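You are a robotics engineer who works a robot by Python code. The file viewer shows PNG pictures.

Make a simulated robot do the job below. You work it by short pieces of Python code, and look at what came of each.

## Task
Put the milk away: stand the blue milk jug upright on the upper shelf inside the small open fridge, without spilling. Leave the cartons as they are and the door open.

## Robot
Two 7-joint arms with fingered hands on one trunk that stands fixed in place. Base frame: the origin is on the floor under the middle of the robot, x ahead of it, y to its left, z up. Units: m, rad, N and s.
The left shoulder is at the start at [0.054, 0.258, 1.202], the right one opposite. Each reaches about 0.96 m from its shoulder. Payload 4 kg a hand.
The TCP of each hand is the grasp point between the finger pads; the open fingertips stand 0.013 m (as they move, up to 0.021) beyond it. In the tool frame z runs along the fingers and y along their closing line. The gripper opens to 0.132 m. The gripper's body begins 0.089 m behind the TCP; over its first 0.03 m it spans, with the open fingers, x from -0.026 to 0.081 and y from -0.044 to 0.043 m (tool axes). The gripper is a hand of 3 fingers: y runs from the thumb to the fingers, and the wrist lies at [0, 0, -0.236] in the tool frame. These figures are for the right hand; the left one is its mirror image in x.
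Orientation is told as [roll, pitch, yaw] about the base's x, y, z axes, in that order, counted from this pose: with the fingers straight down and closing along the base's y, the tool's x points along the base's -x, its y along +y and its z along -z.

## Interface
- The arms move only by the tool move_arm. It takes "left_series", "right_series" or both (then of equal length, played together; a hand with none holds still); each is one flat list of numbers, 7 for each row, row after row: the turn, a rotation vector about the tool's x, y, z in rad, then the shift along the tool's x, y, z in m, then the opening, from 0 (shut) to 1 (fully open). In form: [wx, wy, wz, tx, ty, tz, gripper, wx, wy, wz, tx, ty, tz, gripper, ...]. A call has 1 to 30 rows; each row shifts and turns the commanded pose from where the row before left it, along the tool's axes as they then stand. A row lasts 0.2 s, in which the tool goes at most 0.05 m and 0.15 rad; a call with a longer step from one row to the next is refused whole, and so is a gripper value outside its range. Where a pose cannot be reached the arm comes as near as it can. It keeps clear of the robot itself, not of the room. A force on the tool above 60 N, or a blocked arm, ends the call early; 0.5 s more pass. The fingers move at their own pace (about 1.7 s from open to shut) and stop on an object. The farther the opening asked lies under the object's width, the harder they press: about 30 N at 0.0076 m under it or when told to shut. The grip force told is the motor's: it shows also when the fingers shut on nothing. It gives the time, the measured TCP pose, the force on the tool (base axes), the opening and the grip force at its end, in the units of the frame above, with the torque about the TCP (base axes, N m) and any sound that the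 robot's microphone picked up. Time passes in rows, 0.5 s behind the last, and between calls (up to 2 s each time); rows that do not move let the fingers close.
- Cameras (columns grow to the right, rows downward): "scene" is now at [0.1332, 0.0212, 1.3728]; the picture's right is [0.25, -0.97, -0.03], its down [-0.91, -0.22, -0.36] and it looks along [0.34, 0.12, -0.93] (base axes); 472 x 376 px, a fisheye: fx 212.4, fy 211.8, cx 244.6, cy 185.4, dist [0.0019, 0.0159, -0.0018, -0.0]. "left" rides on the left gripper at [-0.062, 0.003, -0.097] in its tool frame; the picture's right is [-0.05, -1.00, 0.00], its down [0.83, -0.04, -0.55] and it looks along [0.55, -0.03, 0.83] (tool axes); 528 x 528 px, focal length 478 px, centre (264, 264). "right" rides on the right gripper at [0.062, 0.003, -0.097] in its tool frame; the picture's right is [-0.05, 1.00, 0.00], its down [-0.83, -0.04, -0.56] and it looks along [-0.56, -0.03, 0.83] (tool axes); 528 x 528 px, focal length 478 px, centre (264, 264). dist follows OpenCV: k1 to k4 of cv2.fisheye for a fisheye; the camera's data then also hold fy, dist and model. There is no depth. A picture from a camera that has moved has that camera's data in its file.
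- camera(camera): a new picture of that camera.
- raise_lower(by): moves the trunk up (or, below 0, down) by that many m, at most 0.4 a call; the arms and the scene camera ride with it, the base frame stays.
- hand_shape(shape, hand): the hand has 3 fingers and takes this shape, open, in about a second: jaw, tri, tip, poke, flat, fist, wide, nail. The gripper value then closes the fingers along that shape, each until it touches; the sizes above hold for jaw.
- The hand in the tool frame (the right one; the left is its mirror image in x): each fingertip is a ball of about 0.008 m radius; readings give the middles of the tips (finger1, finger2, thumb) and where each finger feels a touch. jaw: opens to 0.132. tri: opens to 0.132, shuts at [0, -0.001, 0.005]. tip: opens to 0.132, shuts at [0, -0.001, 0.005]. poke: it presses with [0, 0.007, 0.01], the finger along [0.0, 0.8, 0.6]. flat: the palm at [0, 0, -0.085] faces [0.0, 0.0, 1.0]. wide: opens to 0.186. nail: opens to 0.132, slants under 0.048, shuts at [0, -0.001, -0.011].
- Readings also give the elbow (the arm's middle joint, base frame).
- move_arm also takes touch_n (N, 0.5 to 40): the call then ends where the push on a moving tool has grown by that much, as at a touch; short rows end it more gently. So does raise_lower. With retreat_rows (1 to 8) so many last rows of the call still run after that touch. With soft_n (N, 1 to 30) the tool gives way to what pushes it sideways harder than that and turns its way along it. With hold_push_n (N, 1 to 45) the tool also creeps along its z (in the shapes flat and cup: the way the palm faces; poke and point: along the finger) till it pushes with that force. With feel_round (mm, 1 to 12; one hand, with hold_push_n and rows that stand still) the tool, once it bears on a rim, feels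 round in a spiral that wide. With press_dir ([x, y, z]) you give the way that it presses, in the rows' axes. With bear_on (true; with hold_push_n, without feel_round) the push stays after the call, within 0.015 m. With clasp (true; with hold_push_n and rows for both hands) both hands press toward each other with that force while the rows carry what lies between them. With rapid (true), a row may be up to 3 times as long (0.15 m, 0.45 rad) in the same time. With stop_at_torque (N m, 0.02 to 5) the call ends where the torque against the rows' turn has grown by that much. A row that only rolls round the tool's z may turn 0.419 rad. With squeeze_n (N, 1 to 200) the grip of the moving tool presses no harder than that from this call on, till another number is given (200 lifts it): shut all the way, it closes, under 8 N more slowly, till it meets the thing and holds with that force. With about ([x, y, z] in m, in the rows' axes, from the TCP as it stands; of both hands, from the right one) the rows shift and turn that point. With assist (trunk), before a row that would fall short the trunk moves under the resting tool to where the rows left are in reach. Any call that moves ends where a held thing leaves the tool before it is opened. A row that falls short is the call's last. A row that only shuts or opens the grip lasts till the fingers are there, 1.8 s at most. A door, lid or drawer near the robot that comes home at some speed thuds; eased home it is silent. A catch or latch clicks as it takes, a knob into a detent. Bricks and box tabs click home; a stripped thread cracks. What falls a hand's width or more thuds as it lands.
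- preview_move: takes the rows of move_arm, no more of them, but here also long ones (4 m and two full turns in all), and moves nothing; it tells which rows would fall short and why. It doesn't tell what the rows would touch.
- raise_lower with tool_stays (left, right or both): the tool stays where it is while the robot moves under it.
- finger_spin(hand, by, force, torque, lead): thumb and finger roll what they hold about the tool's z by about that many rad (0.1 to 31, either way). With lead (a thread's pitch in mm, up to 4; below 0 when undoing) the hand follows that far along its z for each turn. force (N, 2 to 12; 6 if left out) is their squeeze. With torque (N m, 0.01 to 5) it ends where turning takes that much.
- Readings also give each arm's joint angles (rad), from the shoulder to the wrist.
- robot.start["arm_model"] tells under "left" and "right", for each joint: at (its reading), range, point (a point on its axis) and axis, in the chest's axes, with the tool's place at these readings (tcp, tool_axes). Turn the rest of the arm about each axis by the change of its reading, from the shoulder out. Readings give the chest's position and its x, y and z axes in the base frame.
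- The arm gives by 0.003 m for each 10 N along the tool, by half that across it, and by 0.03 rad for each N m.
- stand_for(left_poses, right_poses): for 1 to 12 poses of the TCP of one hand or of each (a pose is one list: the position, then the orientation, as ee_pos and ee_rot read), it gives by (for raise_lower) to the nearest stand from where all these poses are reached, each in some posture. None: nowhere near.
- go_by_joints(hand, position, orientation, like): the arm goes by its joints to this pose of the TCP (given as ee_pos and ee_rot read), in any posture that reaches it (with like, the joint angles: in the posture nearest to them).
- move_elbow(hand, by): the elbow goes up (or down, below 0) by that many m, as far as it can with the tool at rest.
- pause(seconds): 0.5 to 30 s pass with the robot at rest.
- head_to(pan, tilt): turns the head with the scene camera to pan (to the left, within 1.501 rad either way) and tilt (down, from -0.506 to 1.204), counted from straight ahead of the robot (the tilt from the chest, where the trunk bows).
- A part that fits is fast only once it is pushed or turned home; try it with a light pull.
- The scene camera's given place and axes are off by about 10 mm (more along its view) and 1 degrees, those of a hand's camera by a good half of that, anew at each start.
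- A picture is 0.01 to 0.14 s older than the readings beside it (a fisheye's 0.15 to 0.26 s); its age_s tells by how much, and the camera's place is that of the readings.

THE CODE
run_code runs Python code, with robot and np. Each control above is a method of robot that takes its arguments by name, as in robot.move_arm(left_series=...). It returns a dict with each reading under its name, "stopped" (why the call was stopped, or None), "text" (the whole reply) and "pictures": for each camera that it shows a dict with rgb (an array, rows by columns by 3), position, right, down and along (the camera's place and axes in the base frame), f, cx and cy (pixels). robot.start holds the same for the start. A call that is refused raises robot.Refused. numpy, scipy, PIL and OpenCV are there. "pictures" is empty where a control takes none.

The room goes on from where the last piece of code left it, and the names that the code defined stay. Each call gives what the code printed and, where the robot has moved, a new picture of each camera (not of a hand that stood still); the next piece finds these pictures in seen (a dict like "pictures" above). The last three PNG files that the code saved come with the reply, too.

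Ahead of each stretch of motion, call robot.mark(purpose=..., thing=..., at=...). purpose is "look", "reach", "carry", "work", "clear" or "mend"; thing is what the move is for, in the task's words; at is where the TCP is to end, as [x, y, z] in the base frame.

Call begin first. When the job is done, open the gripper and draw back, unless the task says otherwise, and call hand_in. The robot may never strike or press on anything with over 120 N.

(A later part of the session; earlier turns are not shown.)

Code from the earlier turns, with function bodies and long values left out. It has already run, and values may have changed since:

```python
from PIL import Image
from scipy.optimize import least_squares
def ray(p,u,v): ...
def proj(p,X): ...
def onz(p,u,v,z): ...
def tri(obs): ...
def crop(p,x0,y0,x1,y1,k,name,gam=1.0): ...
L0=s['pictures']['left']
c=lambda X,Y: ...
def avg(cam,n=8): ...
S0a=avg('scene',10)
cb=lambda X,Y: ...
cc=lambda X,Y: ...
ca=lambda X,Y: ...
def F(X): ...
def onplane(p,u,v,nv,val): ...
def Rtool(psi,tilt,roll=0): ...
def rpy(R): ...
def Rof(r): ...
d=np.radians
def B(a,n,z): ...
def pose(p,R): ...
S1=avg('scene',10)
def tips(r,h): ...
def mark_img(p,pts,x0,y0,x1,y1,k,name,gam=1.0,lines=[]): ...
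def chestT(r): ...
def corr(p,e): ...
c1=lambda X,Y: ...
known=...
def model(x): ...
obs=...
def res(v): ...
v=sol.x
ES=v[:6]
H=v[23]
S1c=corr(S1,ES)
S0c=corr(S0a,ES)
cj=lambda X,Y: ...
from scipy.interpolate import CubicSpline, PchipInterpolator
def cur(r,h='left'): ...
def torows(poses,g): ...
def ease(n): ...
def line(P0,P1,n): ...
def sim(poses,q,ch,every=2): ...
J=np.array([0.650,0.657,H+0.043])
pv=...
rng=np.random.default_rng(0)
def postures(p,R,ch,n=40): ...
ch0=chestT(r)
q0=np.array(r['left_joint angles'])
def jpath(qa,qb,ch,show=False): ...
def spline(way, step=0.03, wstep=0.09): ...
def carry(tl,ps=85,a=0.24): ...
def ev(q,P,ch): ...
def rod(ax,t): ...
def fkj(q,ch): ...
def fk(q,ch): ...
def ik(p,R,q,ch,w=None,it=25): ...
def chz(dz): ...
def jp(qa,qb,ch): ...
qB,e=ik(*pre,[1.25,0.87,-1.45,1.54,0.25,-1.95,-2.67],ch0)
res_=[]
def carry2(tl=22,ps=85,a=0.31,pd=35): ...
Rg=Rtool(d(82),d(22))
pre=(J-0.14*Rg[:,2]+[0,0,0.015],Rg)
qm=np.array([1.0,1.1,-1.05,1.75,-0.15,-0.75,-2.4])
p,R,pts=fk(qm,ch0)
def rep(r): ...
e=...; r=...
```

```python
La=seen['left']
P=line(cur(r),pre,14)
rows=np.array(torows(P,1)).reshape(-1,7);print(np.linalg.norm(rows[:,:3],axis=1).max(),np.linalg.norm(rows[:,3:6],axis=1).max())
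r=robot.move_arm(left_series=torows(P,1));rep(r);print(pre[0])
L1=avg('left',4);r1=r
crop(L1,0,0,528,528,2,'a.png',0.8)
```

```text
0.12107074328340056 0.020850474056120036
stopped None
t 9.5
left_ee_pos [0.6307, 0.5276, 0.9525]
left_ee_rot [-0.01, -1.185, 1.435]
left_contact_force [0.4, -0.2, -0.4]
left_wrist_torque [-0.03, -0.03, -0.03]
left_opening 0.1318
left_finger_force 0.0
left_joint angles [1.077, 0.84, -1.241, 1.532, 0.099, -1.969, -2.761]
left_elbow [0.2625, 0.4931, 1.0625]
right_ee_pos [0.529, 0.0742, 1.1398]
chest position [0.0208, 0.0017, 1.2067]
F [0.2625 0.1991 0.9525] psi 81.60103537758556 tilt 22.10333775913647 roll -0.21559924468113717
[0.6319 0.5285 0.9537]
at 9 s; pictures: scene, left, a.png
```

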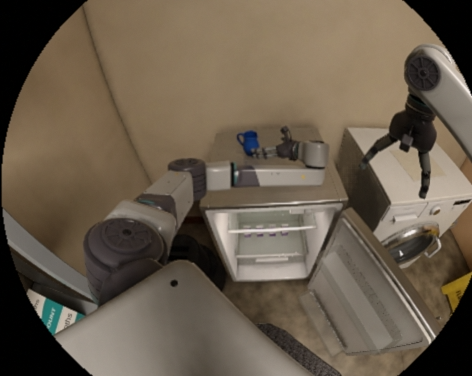

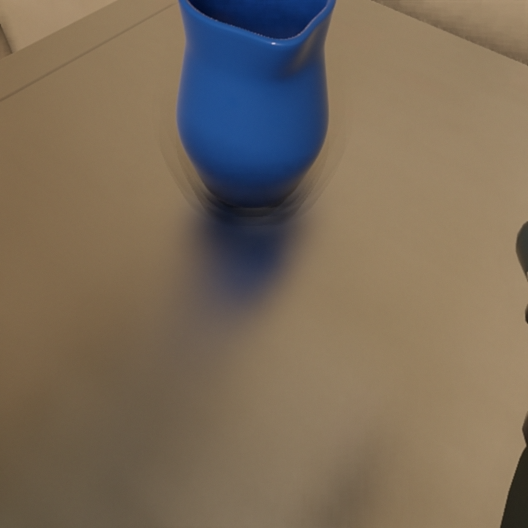

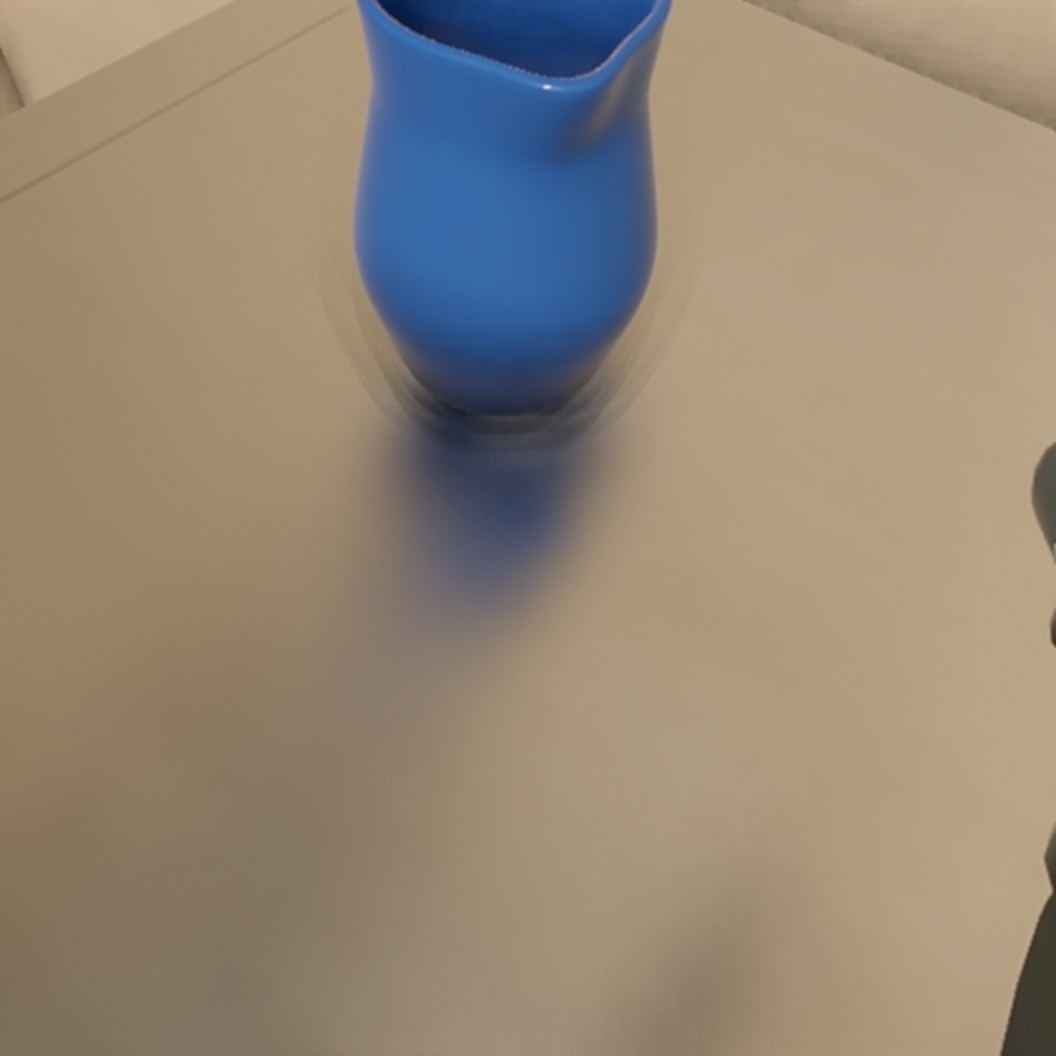

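```python
S2=corr(avg('scene',10),ES)
EL=v[12:18];L1c=corr(L1,EL)
# check the head camera against the left fingertips
mark_img(S2,tips(r,'left'),225,115,335,175,10,'a.png',0.7)
im=L1['rgb'].astype(int);m=((im[...,2]-im[...,0])>15)
for y in range(0,215,10):
    xs=np.where(m[y,150:360])[0]
    if len(xs):print(y,xs.min()+150,xs.max()+150,end=' | ')
print()
def vplane(p,u,v):
    o,dd=ray(p,u,v);return o[:2],dd[:2]/np.linalg.norm(dd[:2])
o1,d1=vplane(L1c,252.5,115);o2,d2=vplane(S1c,*cj(472,470));o3,d3=vplane(S0c,*ca(487,470))
for (oo,dd) in ((o2,d2),(o3,d3)):
    t=np.linalg.solve(np.c_[d1,-dd],oo-o1);print('axis',o1+d1*t[0])
print('base front',onz(L1c,253,208,H),onz(S1c,*cj(475,650),H))
print('spout',tri([(L1c,284,43),(S1c,*cj(578,305))]))
print('edges',[F(onz(L1c,*P_,H)) for P_ in ((0,57),(115,0),(372,0),(527,65))])
```

```text
0 179 335 | 10 181 331 | 20 183 325 | 30 185 314 | 40 187 318 | 50 185 317 | 60 184 320 | 70 182 322 | 80 181 323 | 90 179 324 | 100 178 324 | 110 177 325 | 120 177 325 | 130 179 324 | 140 182 321 | 150 186 317 | 160 192 311 | 170 200 303 | 180 208 293 | 190 216 282 | 200 227 273 | 210 220 231 | 
axis [0.6471 0.6492]
axis [0.6467 0.6465]
base front [0.6478 0.6374 0.8433] [0.6349 0.6406 0.8433]
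spout (array([0.6512, 0.6131, 0.9522]), [array([-2.8, 10.1]), array([-0.1, -0.8])])
edges [array([-0.0238,  0.2827,  0.8433]), array([-0.0238,  0.3885,  0.8433]), array([0.1298, 0.5348, 0.8433]), array([0.2666, 0.5342, 0.8433])]
at 9 s; pictures: a.png
```

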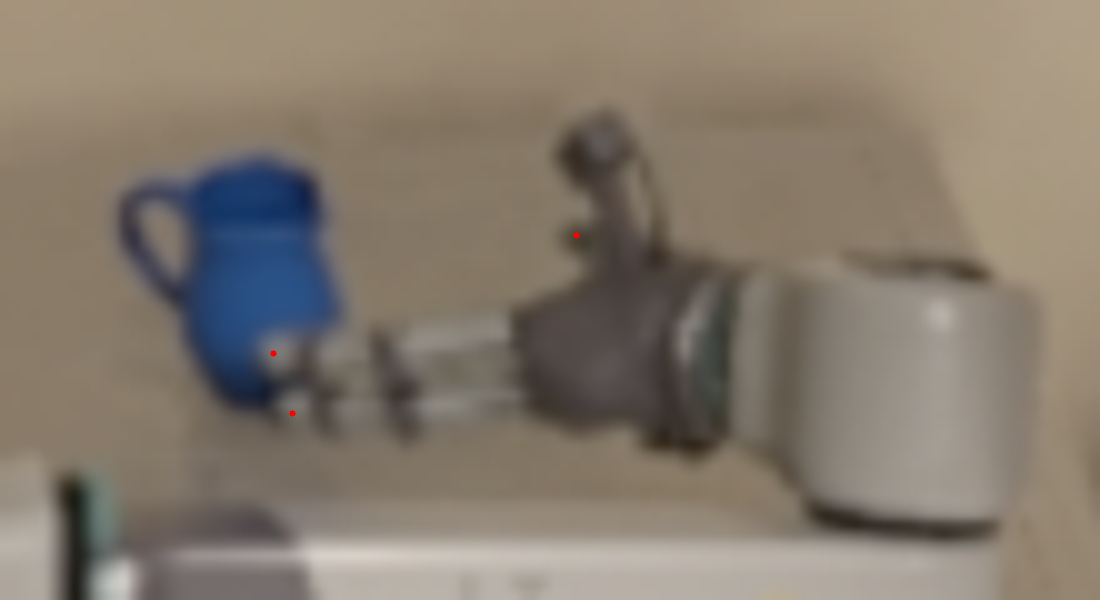

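```python
crop(La,0,50,200,528,2,'a.png',0.8)
crop(L1,150,0,360,230,5,'b.png',0.6)
S2r=avg('scene',6)
c2=lambda X,Y:(225+X/10-.5,115+Y/10-.5)
T2=tips(r,'left')
known2=known+[(S2r,T2[0],c2(275,352)),(S2r,T2[1],c2(292,410)),(S2r,T2[2],c2(578,238))]
def linedist(p,uv,X,Y):
    o,dd=ray(p,*uv);n=np.cross(X-o,Y-o);n/=np.linalg.norm(n);return dd@n*p['f']
edge=[('l',L1,(0,57),'TFL','TBL'),('l',L1,(115,0),'TFL','TBL'),('l',L1,(372,0),'TBL','TBR'),('l',L1,(527,65),'TBL','TBR'),
('l',La,(42,110),'TFR','TBR'),('l',La,(92,527),'TFR','TBR'),('l',La,(0,83),'TBL','TBR'),
('l',L0,(0,45),'TFL','TBL'),('l',L0,(263,0),'TFL','TFR')]
edge=edge[:7]
def model2(x):
    M=model(x);M['TBL']=M['TFL']+M['TBR']-M['TFR'];return M
def res2(v):
    E=dict(s=v[:6],r=v[6:12],l=v[12:18]);M=model2(v[18:30]);out=[]
    for p,X,uv in known2: out+=list((proj(corr(p,E['s']),X)-uv)/0.8)
    for k,p,nm,uv in obs: out+=list((proj(corr(p,E[k]),M[nm])-uv)/(0.9 if k=='s' else 3))
    for k,p,uv,a_,b_ in edge: out.append(linedist(corr(p,E[k]),uv,M[a_],M[b_])/2.5)
    out+=list(E['s']/[.008,.008,.012,.015,.015,.015])+list(E['r']/[.005,.005,.007,.009,.009,.009])+list(E['l']/[.005,.005,.007,.009,.009,.009])
    out.append((v[18+9]-0.03)/0.02)
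    return np.array(out)
sol=least_squares(res2,v,loss='soft_l1');v2=sol.x
sd=np.sqrt(np.diag(np.linalg.inv(sol.jac.T@sol.jac)))
print(v2[:6],v2[6:12],v2[12:18]);print(v2[18:]);print(sd[18:]);print(np.round(sol.fun,1))
```

```text
[-0.0121 -0.006  -0.0158 -0.0119 -0.0027 -0.0108] [ 0.0012 -0.0027 -0.0007  0.0023  0.0021 -0.0005] [ 0.0012  0.0038  0.0004 -0.0054  0.002   0.0023]
[0.3006 0.5698 0.7849 0.5393 0.5107 0.8515 0.5185 0.1035 0.0473 0.0225
 0.2039 0.1124]
[0.0019 0.0034 0.0055 0.0045 0.0046 0.0029 0.0231 0.0146 0.0054 0.0128
 0.0349 0.0168]
[ 0.3  0.2  0.   0.3  0.3 -0.3 -0.  -0.3 -0.6 -0.4 -0.5 -0.5  0.   0.7
 -0.1  0.2 -0.5  0.5  0.8  0.4 -0.1  0.1  0.1  0.3 -0.1 -0.4  0.2 -0.6
 -0.2 -0.1  0.9 -0.3 -1.6  0.9  0.6  0.3  0.3  0.2 -0.1  0.4 -0.  -0.4
 -1.7 -0.4 -0.5 -1.5  1.8  0.2 -0.4  1.7  3.7 -1.1 -0.3 -0.5  0.2 -0.2
  0.   0.5  0.1  0.1  0.1 -0.3  0.  -0.1  0.   0.2  1.   0.  -0.4 -0.1
  0.1  0.1  0.7  0.4  0.2 -1.5 -0.8 -1.3 -0.8 -0.2 -0.7  0.2 -0.5 -0.1
  0.3  0.2 -0.1  0.2  0.8  0.1 -0.6  0.2  0.3 -0.4]
at 9 s; pictures: a.png, b.png
```

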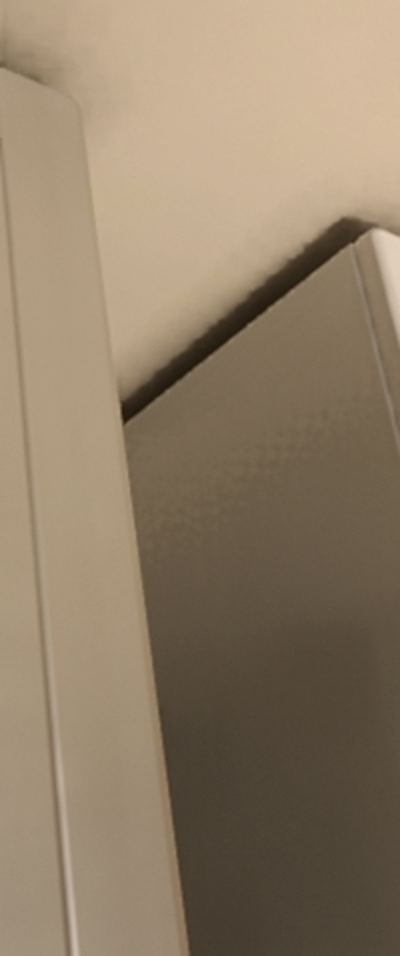

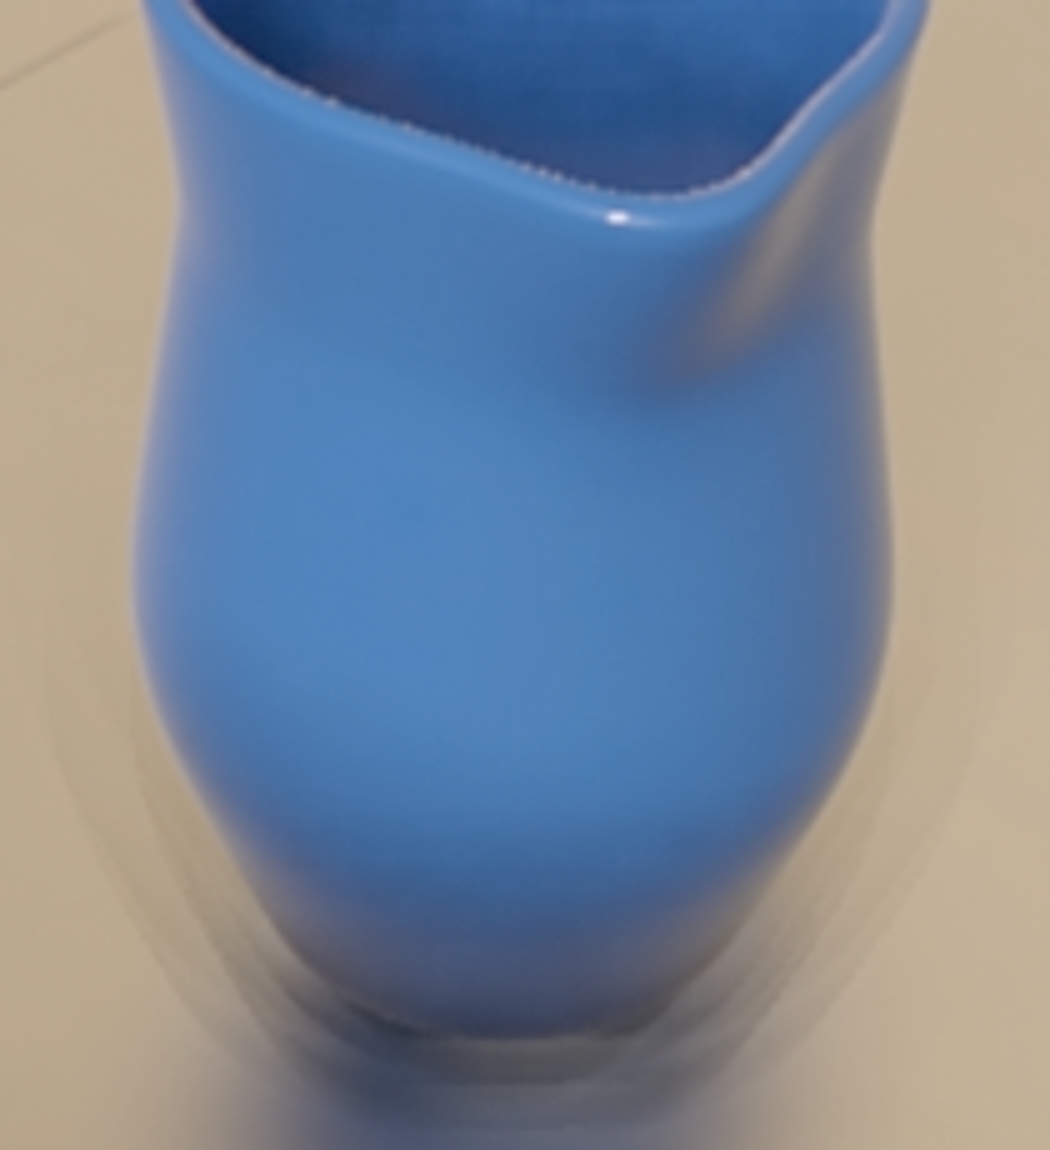

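```python
v=v2;ES=v[:6];EL=v[12:18]
O=np.array([v[18],v[19],0]);yaw=v[20];A=np.array([np.sin(yaw),-np.cos(yaw),0]);N=np.array([np.cos(yaw),np.sin(yaw),0]);H=v[23]
S1c=corr(S1,ES);S0c=corr(S0a,ES);L1c=corr(L1,EL);S2=corr(S2r,ES)
cl=lambda X,Y:(150+X/5-.5,Y/5-.5)
sil=[(L1c,cl(*P_),0.0005) for P_ in [(145,0),(165,110),(180,210),(165,330),(145,470),(133,580),(145,680),(185,770),(240,860),(300,960),(370,1020),(500,1038),(930,0),(900,110),(872,240),(880,380),(893,560),(880,670),(835,770),(775,865),(720,965),(640,1030)]]
sil+=[(S1c,cj(*P_),0.002) for P_ in [(328,470),(612,470),(475,652),(385,605),(565,605),(462,185),(345,340),(580,345)]]
sil+=[(S0c,ca(*P_),0.002) for P_ in [(625,500),(505,635),(400,575),(590,385),(360,260),(440,218)]]
def prof(x):
    hs=np.linspace(0,x[2],8);return CubicSpline(hs,x[3:11]),x[2]
def resj(x):
    f,Hj=prof(x);hs=np.linspace(0,Hj,80);out=[]
    for p,uv,sg in sil:
        o,dd=ray(p,*uv);X=o+np.outer((H+hs-o[2])/dd[2],dd)
        out.append((np.linalg.norm(X[:,:2]-x[:2],axis=1)-f(hs)).min()/sg)
    out+=list(np.diff(x[3:11],2)/0.006)
    return np.array(out)
so=least_squares(resj,[0.647,0.648,0.10,.022,.03,.035,.036,.033,.029,.027,.03],x_scale=0.001);xj=so.x;print(xj,np.round(so.fun,1))
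f,Hj=prof(xj);print([(round(h,3),round(float(f(h)),4)) for h in np.arange(0,Hj,0.01)])
circ=[[np.array([xj[0]+f(h)*np.cos(t),xj[1]+f(h)*np.sin(t),H+h]) for t in np.linspace(0,6.283,25)] for h in (0,0.045,Hj)]
mark_img(L1c,[],150,0,360,230,4,'a.png',0.7,circ);mark_img(S1c,[],225,120,275,170,16,'b.png',0.7,circ)
sp=onz(L1c,*cl(690,215),H+Hj);print('spout',sp,np.degrees(np.arctan2(*(sp[:2]-xj[:2])[::-1])),np.linalg.norm(sp[:2]-xj[:2]))
```

```text
[0.6463 0.6489 0.0971 0.0271 0.031  0.0355 0.0367 0.0341 0.0305 0.0293
 0.0308] [-0.3  0.7 -0.3  0.5 -0.8  0.3  1.3  0.5  0.3 -0.6  1.  -2.7  0.2 -0.1
 -0.4  0.6  0.   0.3 -0.9 -0.4  1.2  2.2 -0.8 -1.3 -0.6 -1.1 -2.5  2.7
 -1.  -1.   0.4 -0.5 -1.5 -0.9 -2.9  0.2  0.1 -0.5 -0.7 -0.1  0.4  0.5]
[(np.float64(0.0), 0.0271), (np.float64(0.01), 0.0297), (np.float64(0.02), 0.0332), (np.float64(0.03), 0.036), (np.float64(0.04), 0.0368), (np.float64(0.05), 0.0354), (np.float64(0.06), 0.0328), (np.float64(0.07), 0.0304), (np.float64(0.08), 0.0293), (np.float64(0.09), 0.0297)]
spout [0.6533 0.6155 0.9486] -78.29237935753983 0.034115703208690916
at 9 s; pictures: a.png, b.png
```

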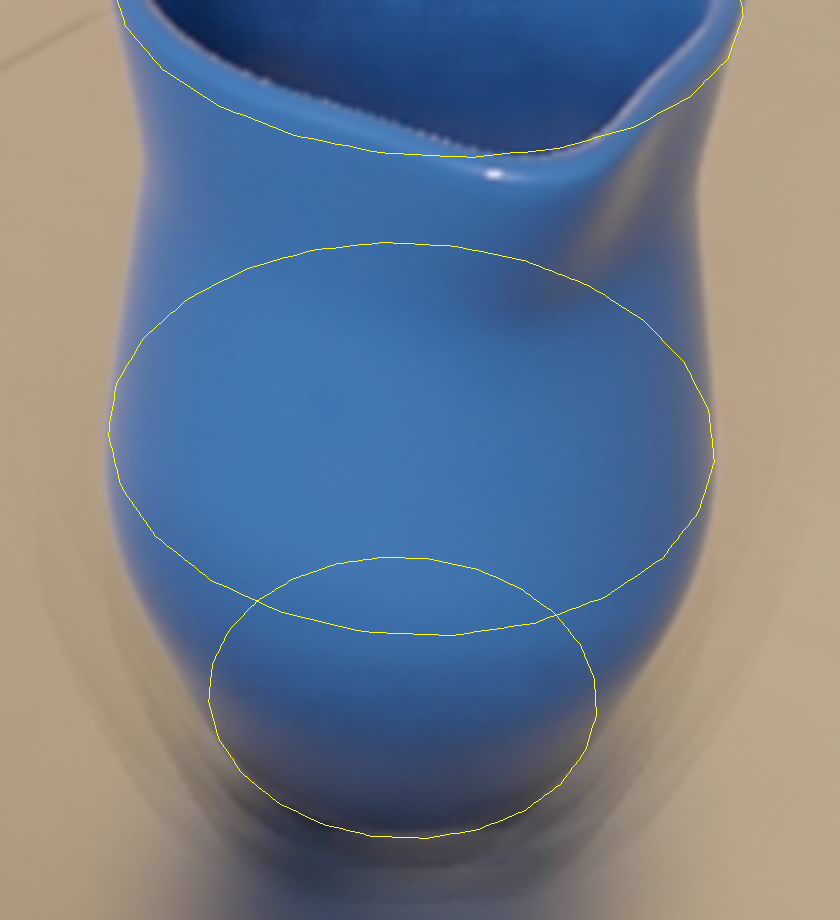

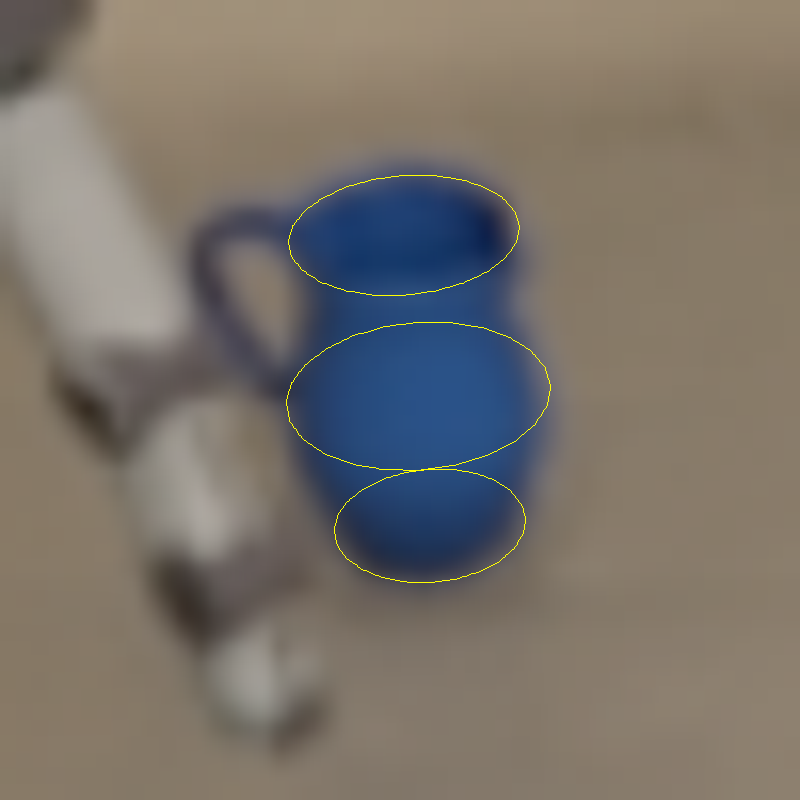

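```python
TL_=21;PS=72
Rg=Rtool(d(PS),d(TL_))
JA=np.array([xj[0],xj[1],H+0.042])
G=JA-0.002*np.array([np.cos(d(PS)),np.sin(d(PS)),0])
def espline(P0,way,n,ez=True):
    R=P0[1];w0=(P0[0],np.degrees(np.arctan2(R[1,2],R[0,2])),np.degrees(-np.arcsin(R[2,2])))
    X=np.array([np.r_[w[0],w[1],w[2]] for w in [w0]+way],float)
    ds=np.maximum(np.linalg.norm(np.diff(X[:,:3],axis=0),axis=1),0.25*np.linalg.norm(np.diff(d(X[:,3:]),axis=0),axis=1))
    t=np.r_[0,np.cumsum(ds)];f=PchipInterpolator(t,X)
    out=[(x[:3],Rtool(d(x[3]),d(x[4]))) for x in f(t[-1]*np.clip(ease(n),0,1))]
    out[0]=P0;return out
mid=G-0.06*Rg[:,2]
Pin=espline(pre,[(mid,75,TL_),(G,PS,TL_)],10)
a_=0.31
way=[(G+[0,0,0.03],PS,TL_),(B(0.26,0.12,0.94),55,TL_),(B(a_,-0.07,0.93),36,TL_),(B(a_,-0.105,0.84),35,TL_),(B(a_,-0.10,0.70),35,TL_),(B(a_-0.02,0.0,0.62),40,TL_)]
Pc=espline(Pin[-1],way,24)
print(*ev(r['left_joint angles'],Pin,chestT(r)));print(*ev(r['left_joint angles'],Pin+Pc,chestT(r)))
pv=robot.preview_move(left_series=torows(Pin[::3]+Pc,0.6));print(pv['text'])
if 'every row' in pv['text']:
    robot.mark(purpose='reach',thing='blue milk jug',at=[float(x) for x in G])
    r=robot.move_arm(left_series=torows(Pin,np.linspace(0.98,0.82,10)));rep(r);print(G,r['left_fingertips'])
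    L2=avg('left',3);S3=corr(avg('scene',6),ES)
    mark_img(corr(L2,EL),[],0,0,528,528,2,'a.png',0.7,circ);mark_img(S3,tips(r,'left'),225,115,335,175,10,'b.png',0.7)
```

```text
err 0.000 post 0.324 margin 0.05 (j6) [ 1.    1.   -1.29  1.38  0.05 -1.5  -2.75] [0.22 0.53 1.07]
err 0.000 post 0.263 margin 0.05 (j6) [ 0.63  0.72 -1.7   1.39 -0.47 -1.49 -2.27] [0.19 0.46 0.96]
every row is in reach
left fingertips at the last pose, as now bent (base frame): [[0.466, 0.427, 0.628], [0.459, 0.422, 0.605], [0.558, 0.31, 0.617]]
stopped None
t 11.9
left_ee_pos [0.6458, 0.6468, 0.8943]
left_ee_rot [-0.003, -1.205, 1.261]
left_contact_force [0.1, -0.5, 0.0]
left_wrist_torque [0.01, -0.01, 0.0]
left_opening 0.1068
left_finger_force 0.1
left_joint angles [0.991, 1.005, -1.283, 1.401, 0.049, -1.517, -2.752]
left_elbow [0.2169, 0.5296, 1.0763]
right_ee_pos [0.529, 0.0742, 1.1397]
chest position [0.0205, 0.0022, 1.2067]
F [0.1895 0.2987 0.8943] psi 72.06591280809275 tilt 20.958486928557686 roll -0.061482825782121796
[0.6457 0.647  0.8935] [[-0.0119, 0.0592, 0.0056], [0.0115, 0.0596, 0.0059], [0.0003, -0.0586, 0.0048]]
at 12 s; pictures: scene, left, a.png, b.png
```

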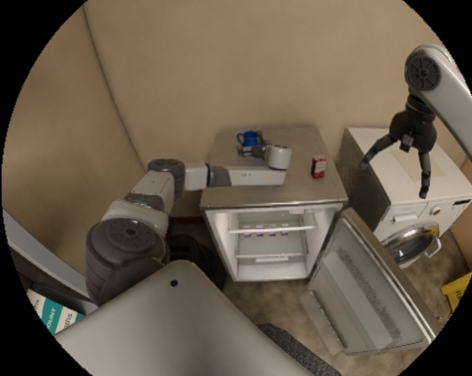

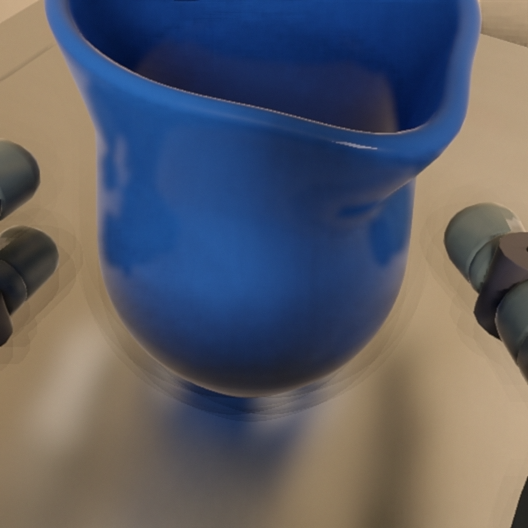

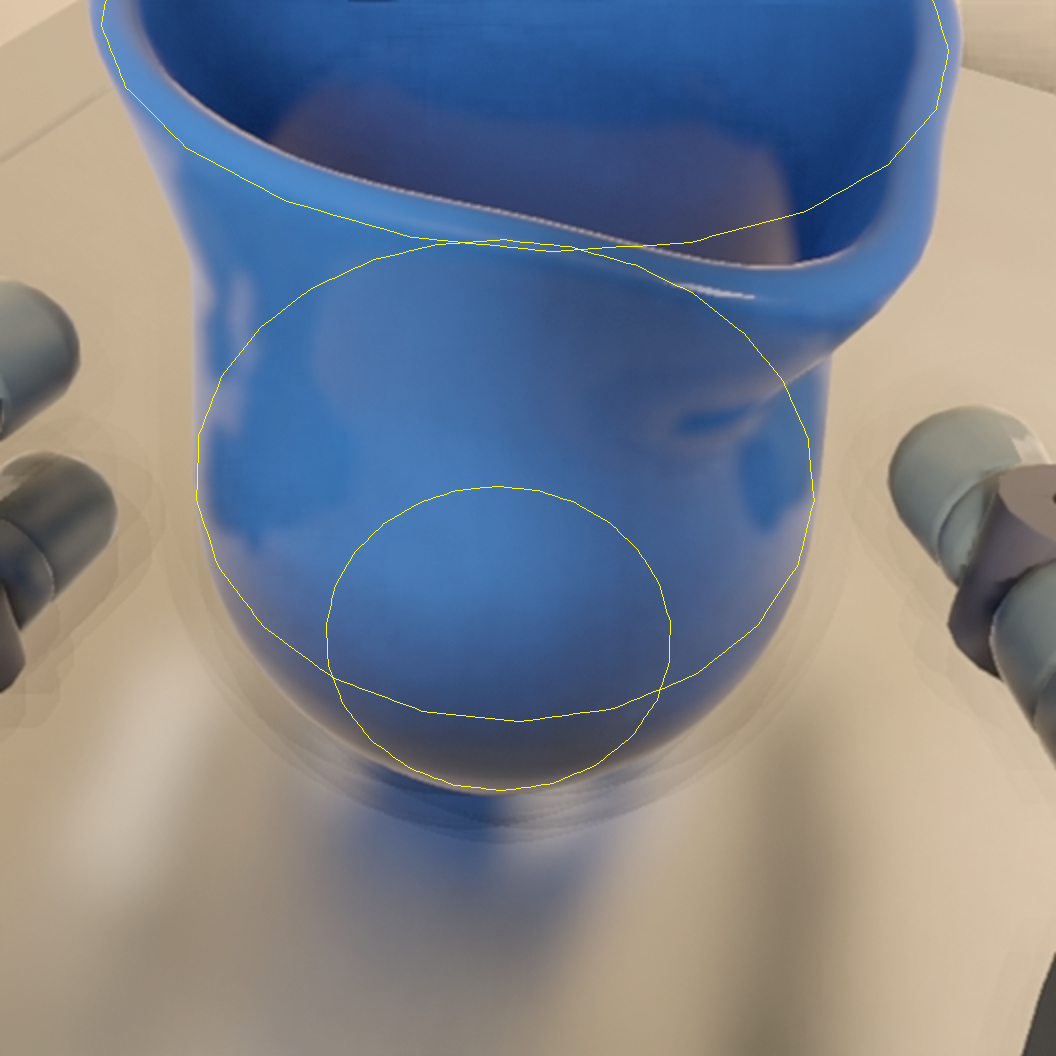

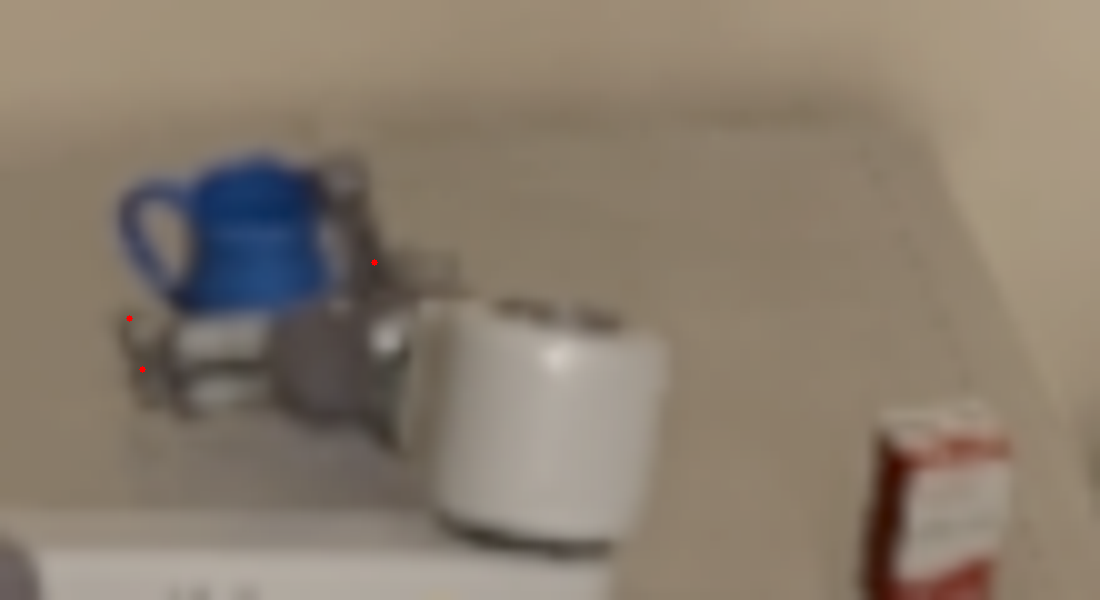

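```python
r=robot.move_arm(left_series=[0,0,0,0,0,0,0.0],squeeze_n=20);print(r['text'])
rg=r;Lg=r['pictures'].get('left')
if 0.06<r['left_opening']<0.08:
    robot.mark(purpose='carry',thing='blue milk jug',at=[float(x) for x in B(0.27,0.18,0.56)])
    P=line((G,Rg),(G+[0,0,0.03],Rg),5)
    r=robot.move_arm(left_series=torows(P,0));print(r['text'])
    L3=avg('left',3)
    Image.fromarray(np.hstack([Lg['rgb'],L3['rgb']])).save('a.png')
```

```text
t: 14.4
left_ee_pos: [0.6458, 0.6469, 0.8941]
left_ee_rot: [-0.007, -1.204, 1.263]
left_contact_force: [-1.4, 1.9, 0.5]
left_mean force: [-0.17, 0.14, -0.05]
left_wrist_torque: [-0.02, -0.05, 0.01]
left_opening: 0.0651
left_finger_force: 19.8
left_shape: jaw
left_fingertips: [[-0.0123, 0.038, 0.0052], [0.0125, 0.0401, 0.005], [0.0001, -0.0419, 0.0045]]
left_touch: [[-0.0103, 0.0329, 0.0053], [0.0103, 0.0347, 0.0051], [0.0013, -0.0381, 0.0048]]
left_joint angles: [0.99, 1.005, -1.283, 1.401, 0.047, -1.515, -2.751]
left_elbow: [0.2169, 0.5296, 1.0763]
right_ee_pos: [0.529, 0.0743, 1.1397]
right_ee_rot: [-0.003, 0.002, 0.0]
right_contact_force: [-0.2, 0.4, 0.6]
right_mean force: [0.16, 0.07, 0.08]
right_wrist_torque: [-0.03, -0.01, -0.01]
right_opening: 0.1319
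right_finger_force: 0.0
right_shape: jaw
right_fingertips: [[0.0123, 0.074, 0.0047], [-0.0127, 0.0738, 0.0059], [-0.0004, -0.075, 0.0042]]
right_joint angles: [1.717, 0.068, -1.127, 1.539, 1.567, -2.014, -0.099]
right_elbow: [0.3939, -0.2531, 1.221]
left joints allow a turn about the tool's z of: [0.349, -6.283]
trunk travel left (down, up): [-0.234, 0.227]
chest position: [0.0205, 0.0023, 1.2067]
chest axes: [[0.9905, -0.0003, -0.1374], [0.0, 1.0, -0.0022], [0.1374, 0.0022, 0.9905]]
head pan, tilt: [0.799, 0.682]
t: 15.8
left_ee_pos: [0.6464, 0.6473, 0.9215]
left_ee_rot: [-0.001, -1.204, 1.259]
left_contact_force: [0.7, -1.5, -4.1]
left_wrist_torque: [-0.04, 0.04, -0.03]
left_opening: 0.0647
left_finger_force: 19.9
left_shape: jaw
left_fingertips: [[-0.0123, 0.038, 0.0052], [0.0125, 0.0401, 0.005], [0.0, -0.0444, 0.0041]]
left_touch: [[-0.0106, 0.0329, 0.0047], [0.0105, 0.0348, 0.0052], [0.0017, -0.0382, 0.0048]]
left_joint angles: [1.016, 1.037, -1.258, 1.456, 0.066, -1.546, -2.798]
left_elbow: [0.2166, 0.5331, 1.0821]
right_ee_pos: [0.5292, 0.0743, 1.1397]
right_ee_rot: [-0.003, 0.002, 0.0]
right_contact_force: [-0.1, -0.1, -0.2]
right_wrist_torque: [0.02, 0.0, 0.0]
right_opening: 0.1319
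right_finger_force: 0.0
right_shape: jaw
right_fingertips: [[0.0123, 0.074, 0.0047], [-0.0127, 0.0738, 0.0059], [-0.0004, -0.075, 0.0042]]
right_joint angles: [1.717, 0.07, -1.127, 1.539, 1.567, -2.014, -0.099]
right_elbow: [0.3939, -0.2531, 1.221]
left joints allow a turn about the tool's z of: [0.349, -6.283]
trunk travel left (down, up): [-0.234, 0.227]
chest position: [0.0197, 0.0026, 1.2057]
chest axes: [[0.9905, -0.0003, -0.1377], [0.0, 1.0, -0.0024], [0.1378, 0.0024, 0.9905]]
head pan, tilt: [0.799, 0.682]
Traceback (most recent call last):
  File "code22", line 9, in <module>
    Image.fromarray(np.hstack([Lg['rgb'],L3['rgb']])).save('a.png')
                               ~~^^^^^^^
TypeError: 'NoneType' object is not subscriptable
at 16 s; pictures: scene, left
```

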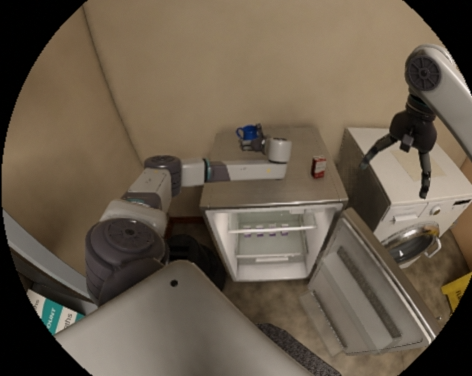

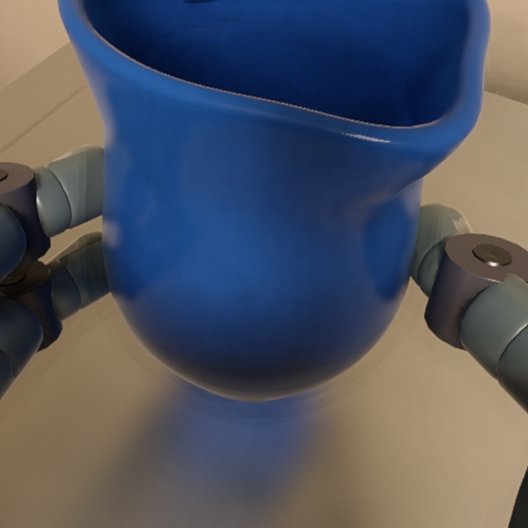

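```python
Pl=(G+[0,0,0.03],Rg)
W=v[21]
def boxd(X,lo,hi):
    f_=F(X);return np.linalg.norm(np.maximum(0,np.maximum(np.array(lo)-f_,f_-np.array(hi))))
def fridged(X):
    return min(boxd(X,[0,0,0.785],[W,.52,H]),boxd(X,[0,0,0],[0.05,.52,H]),boxd(X,[W-.05,0,0],[W,.52,H]),boxd(X,[0,0.10,0.51],[W,.52,0.525]),boxd(X,[0.33,0.0,0.74],[W,.2,H]))
def jugpts(p,R):
    ps=np.arctan2(R[1,2],R[0,2]);hd=np.array([np.cos(ps+d(30)),np.sin(ps+d(30)),0])
    return [(p+[0,0,-0.003],0.037),(p+[0,0,0.045]+hd*0.05,0.018),(p+[0,0,0.03],0.035)]+[(p+[0.028*np.cos(t),0.028*np.sin(t),z],0.0) for t in np.arange(0,6.28,.78) for z in (-0.043,0.056)]
def check(q,P,ch,every=3):
    for i,(p,R) in enumerate(P):
        q,e=ik(p,R,q,ch);pts=fk(q,ch)[2];el,wr=pts[3],pts[5]
        if i%every==0 or i==len(P)-1:
            fa=min(fridged(el+(wr-el)*t) for t in np.linspace(0,1,8))-0.06
            print(i,np.round(F(p),3),np.round(q,2),'e%.3f'%e,'elb',np.round(el,2),'arm %.3f cam %.3f jug %.3f'%(fa,fridged(p+R@[-0.065,0,-0.095])-0.025,min(fridged(X)-rr for X,rr in jugpts(p,R))))
    return q
way=[(B(0.24,0.14,0.935),56,TL_),(B(0.30,-0.06,0.93),37,TL_),(B(0.31,-0.108,0.865),35,TL_),(B(0.31,-0.11,0.79),35,TL_)]
Pc=espline(Pl,way,24)
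q=check(r['left_joint angles'],Pc,chestT(r))
for dz in (-0.15,):
    P0=(Pc[-1][0]+[0,0,dz],Pc[-1][1])
    Pi=espline(P0,[(B(0.28,0.0,0.605),40,TL_),(B(0.24,0.18,0.59),45,TL_),(B(0.24,0.18,0.555),45,TL_)],18)
    check(q,Pi,chz(dz))
print(robot.preview_move(left_series=torows(Pc,0))['text'])
```

```text
0 [0.189 0.299 0.924] [ 1.02  1.03 -1.26  1.43  0.07 -1.53 -2.8 ] e0.000 elb [0.22 0.53 1.08] arm 0.097 cam 0.142 jug 0.029
3 [0.201 0.263 0.928] [ 0.98  1.08 -1.26  1.6   0.05 -1.58 -2.78] e0.000 elb [0.2  0.54 1.09] arm 0.101 cam 0.146 jug 0.033
6 [0.22  0.203 0.933] [ 0.93  1.15 -1.28  1.83  0.01 -1.64 -2.76] e0.000 elb [0.18 0.56 1.09] arm 0.106 cam 0.151 jug 0.038
9 [0.244 0.128 0.935] [ 0.88  1.19 -1.32  2.05 -0.07 -1.71 -2.74] e0.000 elb [0.17 0.56 1.09] arm 0.130 cam 0.153 jug 0.040
12 [0.272 0.039 0.934] [ 0.83  1.18 -1.4   2.25 -0.21 -1.79 -2.75] e0.000 elb [0.16 0.56 1.08] arm 0.185 cam 0.154 jug 0.040
15 [ 0.296 -0.043  0.931] [ 0.79  1.09 -1.49  2.36 -0.36 -1.89 -2.78] e0.000 elb [0.17 0.54 1.06] arm 0.180 cam 0.180 jug 0.039
18 [ 0.309 -0.1    0.891] [ 0.73  0.96 -1.6   2.3  -0.49 -1.95 -2.75] e0.000 elb [0.18 0.52 1.02] arm 0.152 cam 0.187 jug 0.069
21 [ 0.31  -0.109  0.83 ] [ 0.68  0.9  -1.65  2.16 -0.54 -1.9  -2.66] e0.000 elb [0.18 0.5  1.  ] arm 0.143 cam 0.164 jug 0.049
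24 [ 0.31 -0.11  0.79] [ 0.65  0.86 -1.67  2.05 -0.55 -1.86 -2.59] e0.000 elb [0.17 0.49 0.99] arm 0.140 cam 0.153 jug 0.045
0 [ 0.31 -0.11  0.64] [ 0.65  0.86 -1.67  2.05 -0.55 -1.86 -2.59] e0.000 elb [0.17 0.49 0.84] arm 0.088 cam 0.152 jug 0.074
3 [ 0.301 -0.077  0.627] [ 0.66  0.9  -1.65  2.   -0.52 -1.79 -2.55] e0.000 elb [0.17 0.5  0.85] arm 0.086 cam 0.123 jug 0.071
6 [ 0.285 -0.021  0.609] [ 0.68  0.96 -1.62  1.91 -0.46 -1.68 -2.5 ] e0.000 elb [0.17 0.52 0.86] arm 0.083 cam 0.082 jug 0.077
9 [0.266 0.058 0.601] [ 0.72  1.02 -1.58  1.79 -0.4  -1.52 -2.47] e0.000 elb [0.17 0.53 0.88] arm 0.069 cam 0.056 jug 0.035
12 [0.247 0.146 0.597] [ 0.77  1.05 -1.54  1.62 -0.33 -1.33 -2.46] e0.000 elb [0.17 0.54 0.89] arm 0.032 cam 0.068 jug 0.029
15 [0.24 0.18 0.59] [ 0.79  1.03 -1.53  1.52 -0.32 -1.25 -2.45] e0.000 elb [0.18 0.53 0.89] arm 0.013 cam 0.075 jug 0.022
18 [0.24  0.18  0.555] [ 0.77  0.96 -1.55  1.4  -0.34 -1.22 -2.39] e0.000 elb [0.19 0.52 0.87] arm 0.025 cam 0.100 jug -0.010
every row is in reach
left fingertips at the last pose, as now bent (base frame): [[0.428, 0.309, 0.798], [0.42, 0.306, 0.775], [0.47, 0.239, 0.787]]
at 16 s; pictures: scene
```

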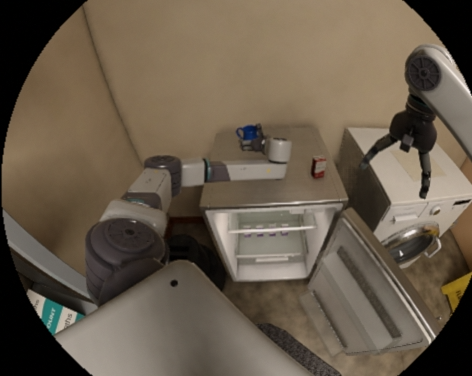

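```python
r=robot.move_arm(left_series=torows(Pc,0));rep(r);print(r['left_touch'],Pc[-1][0])
L4=avg('left',3);S4=corr(avg('scene',6),ES)
crop(S4,170,110,400,330,5,'a.png',0.8)
```

```text
stopped None
t 21.1
left_ee_pos [0.4434, 0.2723, 0.7877]
left_ee_rot [-0.005, -1.203, 0.615]
left_contact_force [-0.2, 0.5, -3.6]
left_wrist_torque [-0.05, 0.04, 0.0]
left_opening 0.0646
left_finger_force 19.9
left_joint angles [0.663, 0.86, -1.691, 2.056, -0.553, -1.869, -2.583]
left_elbow [0.1753, 0.4955, 0.9836]
right_ee_pos [0.5291, 0.0742, 1.1396]
chest position [0.0198, 0.0009, 1.2047]
F [ 0.3114 -0.1092  0.7877] psi 34.92989357631478 tilt 21.072901274213358 roll -0.10300598179813844
[[-0.0099, 0.0324, 0.0051], [0.0106, 0.034, 0.0036], [0.0006, -0.0378, 0.0049]] [0.4418 0.2727 0.79  ]
at 21 s; pictures: scene, left, a.png
```

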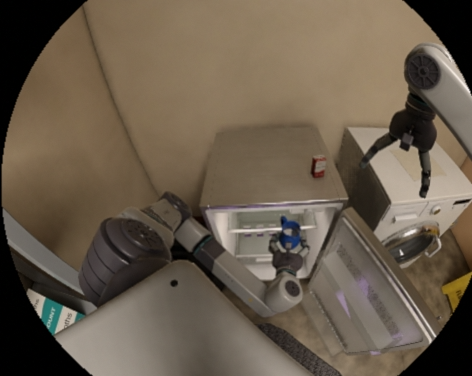

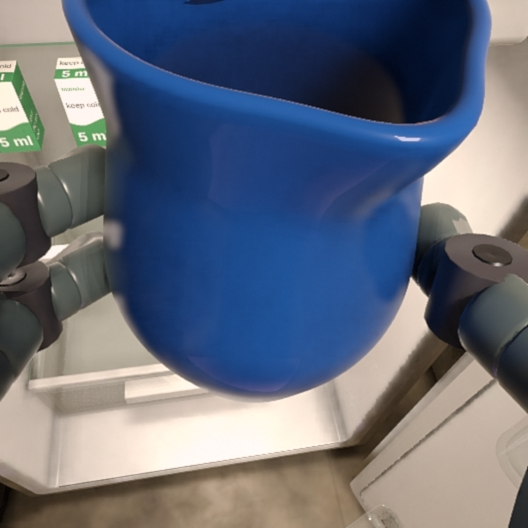

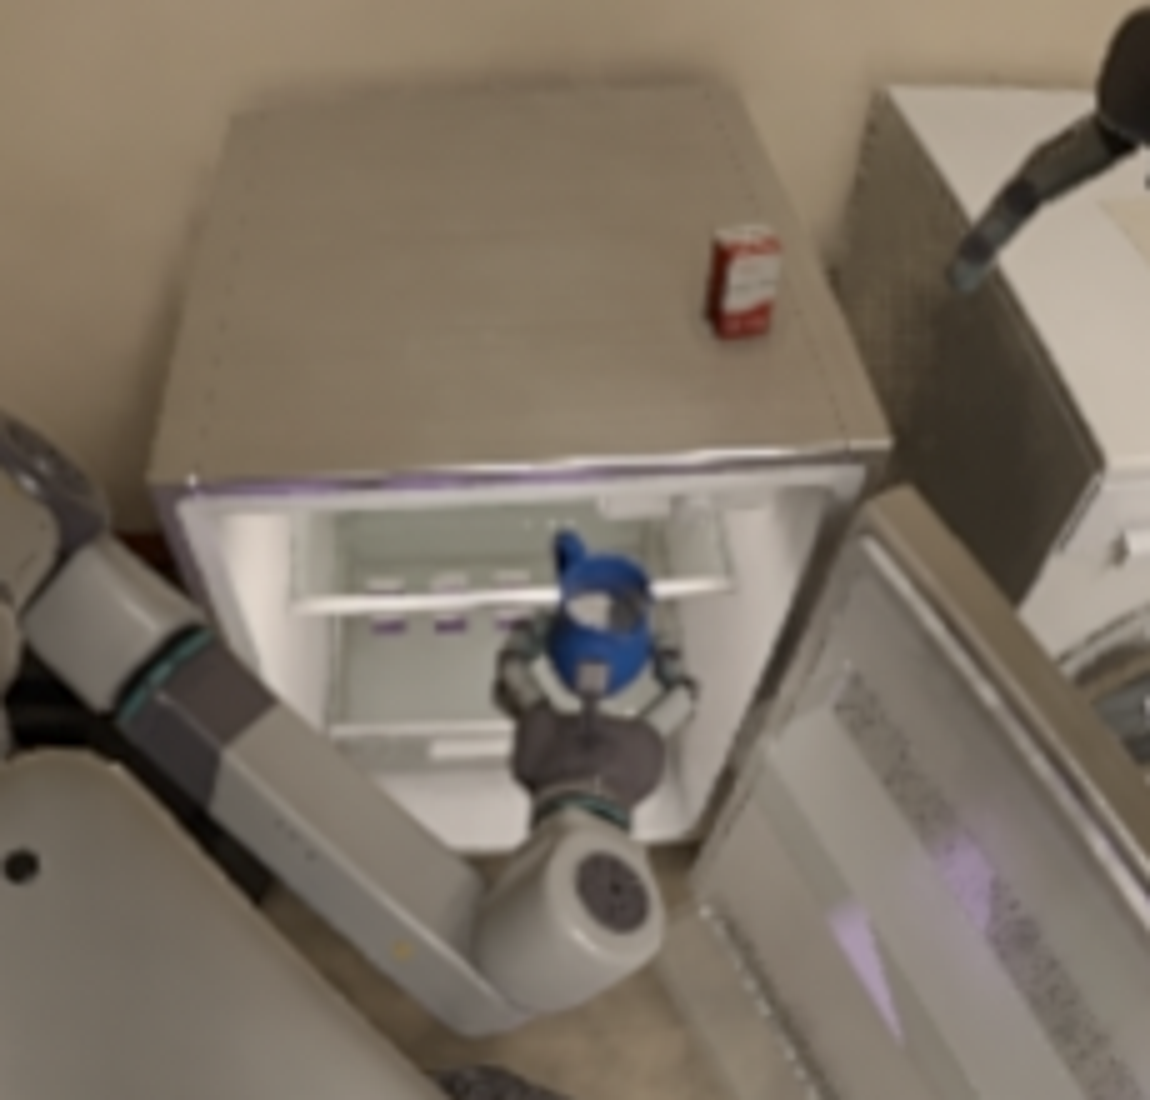

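```python
L4c=corr(L4,EL)
crop(L4,0,0,200,420,3,'a.png',1.0)
crop(S0a,140,110,215,160,14,'b.png',1.0)
for z in (0.50,0.52,0.54):
    print(z,'carton bottoms',[np.round(F(onz(L4c,*P_,z)),3) for P_ in ((0,152),(40,151),(46,130),(76,148))],'trim',F(onz(L4c,55,250,z)))
    print('   scene',[np.round(F(onz(S0c,*cb(*P_),z)),3) for P_ in ((335,445),(365,428),(420,395),(468,378),(512,345),(555,325))])
    print('   trim scene',F(onz(S1c,*c1(400,572),z)),F(onz(S4,170+450/5-.5,110+600/5-.5,z)))
```

```text
0.5 carton bottoms [array([0.09 , 0.267, 0.5  ]), array([0.133, 0.264, 0.5  ]), array([0.137, 0.3  , 0.5  ]), array([0.172, 0.265, 0.5  ])] trim [0.1609 0.1211 0.5   ]
   scene [array([0.1  , 0.264, 0.5  ]), array([0.127, 0.264, 0.5  ]), array([0.177, 0.267, 0.5  ]), array([0.216, 0.258, 0.5  ]), array([0.257, 0.267, 0.5  ]), array([0.294, 0.265, 0.5  ])]
   trim scene [0.2571 0.1173 0.5   ] [0.2058 0.1148 0.5   ]
0.52 carton bottoms [array([0.101, 0.243, 0.52 ]), array([0.142, 0.241, 0.52 ]), array([0.145, 0.274, 0.52 ]), array([0.179, 0.241, 0.52 ])] trim [0.1681 0.1053 0.52  ]
   scene [array([0.104, 0.247, 0.52 ]), array([0.13 , 0.247, 0.52 ]), array([0.178, 0.249, 0.52 ]), array([0.217, 0.241, 0.52 ]), array([0.257, 0.25 , 0.52 ]), array([0.293, 0.248, 0.52 ])]
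   trim scene [0.2564 0.1044 0.52  ] [0.2062 0.102  0.52  ]
0.54 carton bottoms [array([0.112, 0.22 , 0.54 ]), array([0.151, 0.217, 0.54 ]), array([0.153, 0.249, 0.54 ]), array([0.185, 0.218, 0.54 ])] trim [0.1753 0.0894 0.54  ]
   scene [array([0.107, 0.23 , 0.54 ]), array([0.133, 0.23 , 0.54 ]), array([0.18 , 0.232, 0.54 ]), array([0.218, 0.224, 0.54 ]), array([0.257, 0.233, 0.54 ]), array([0.292, 0.23 , 0.54 ])]
   trim scene [0.2557 0.0916 0.54  ] [0.2067 0.0891 0.54  ]
at 21 s; pictures: a.png, b.png
```

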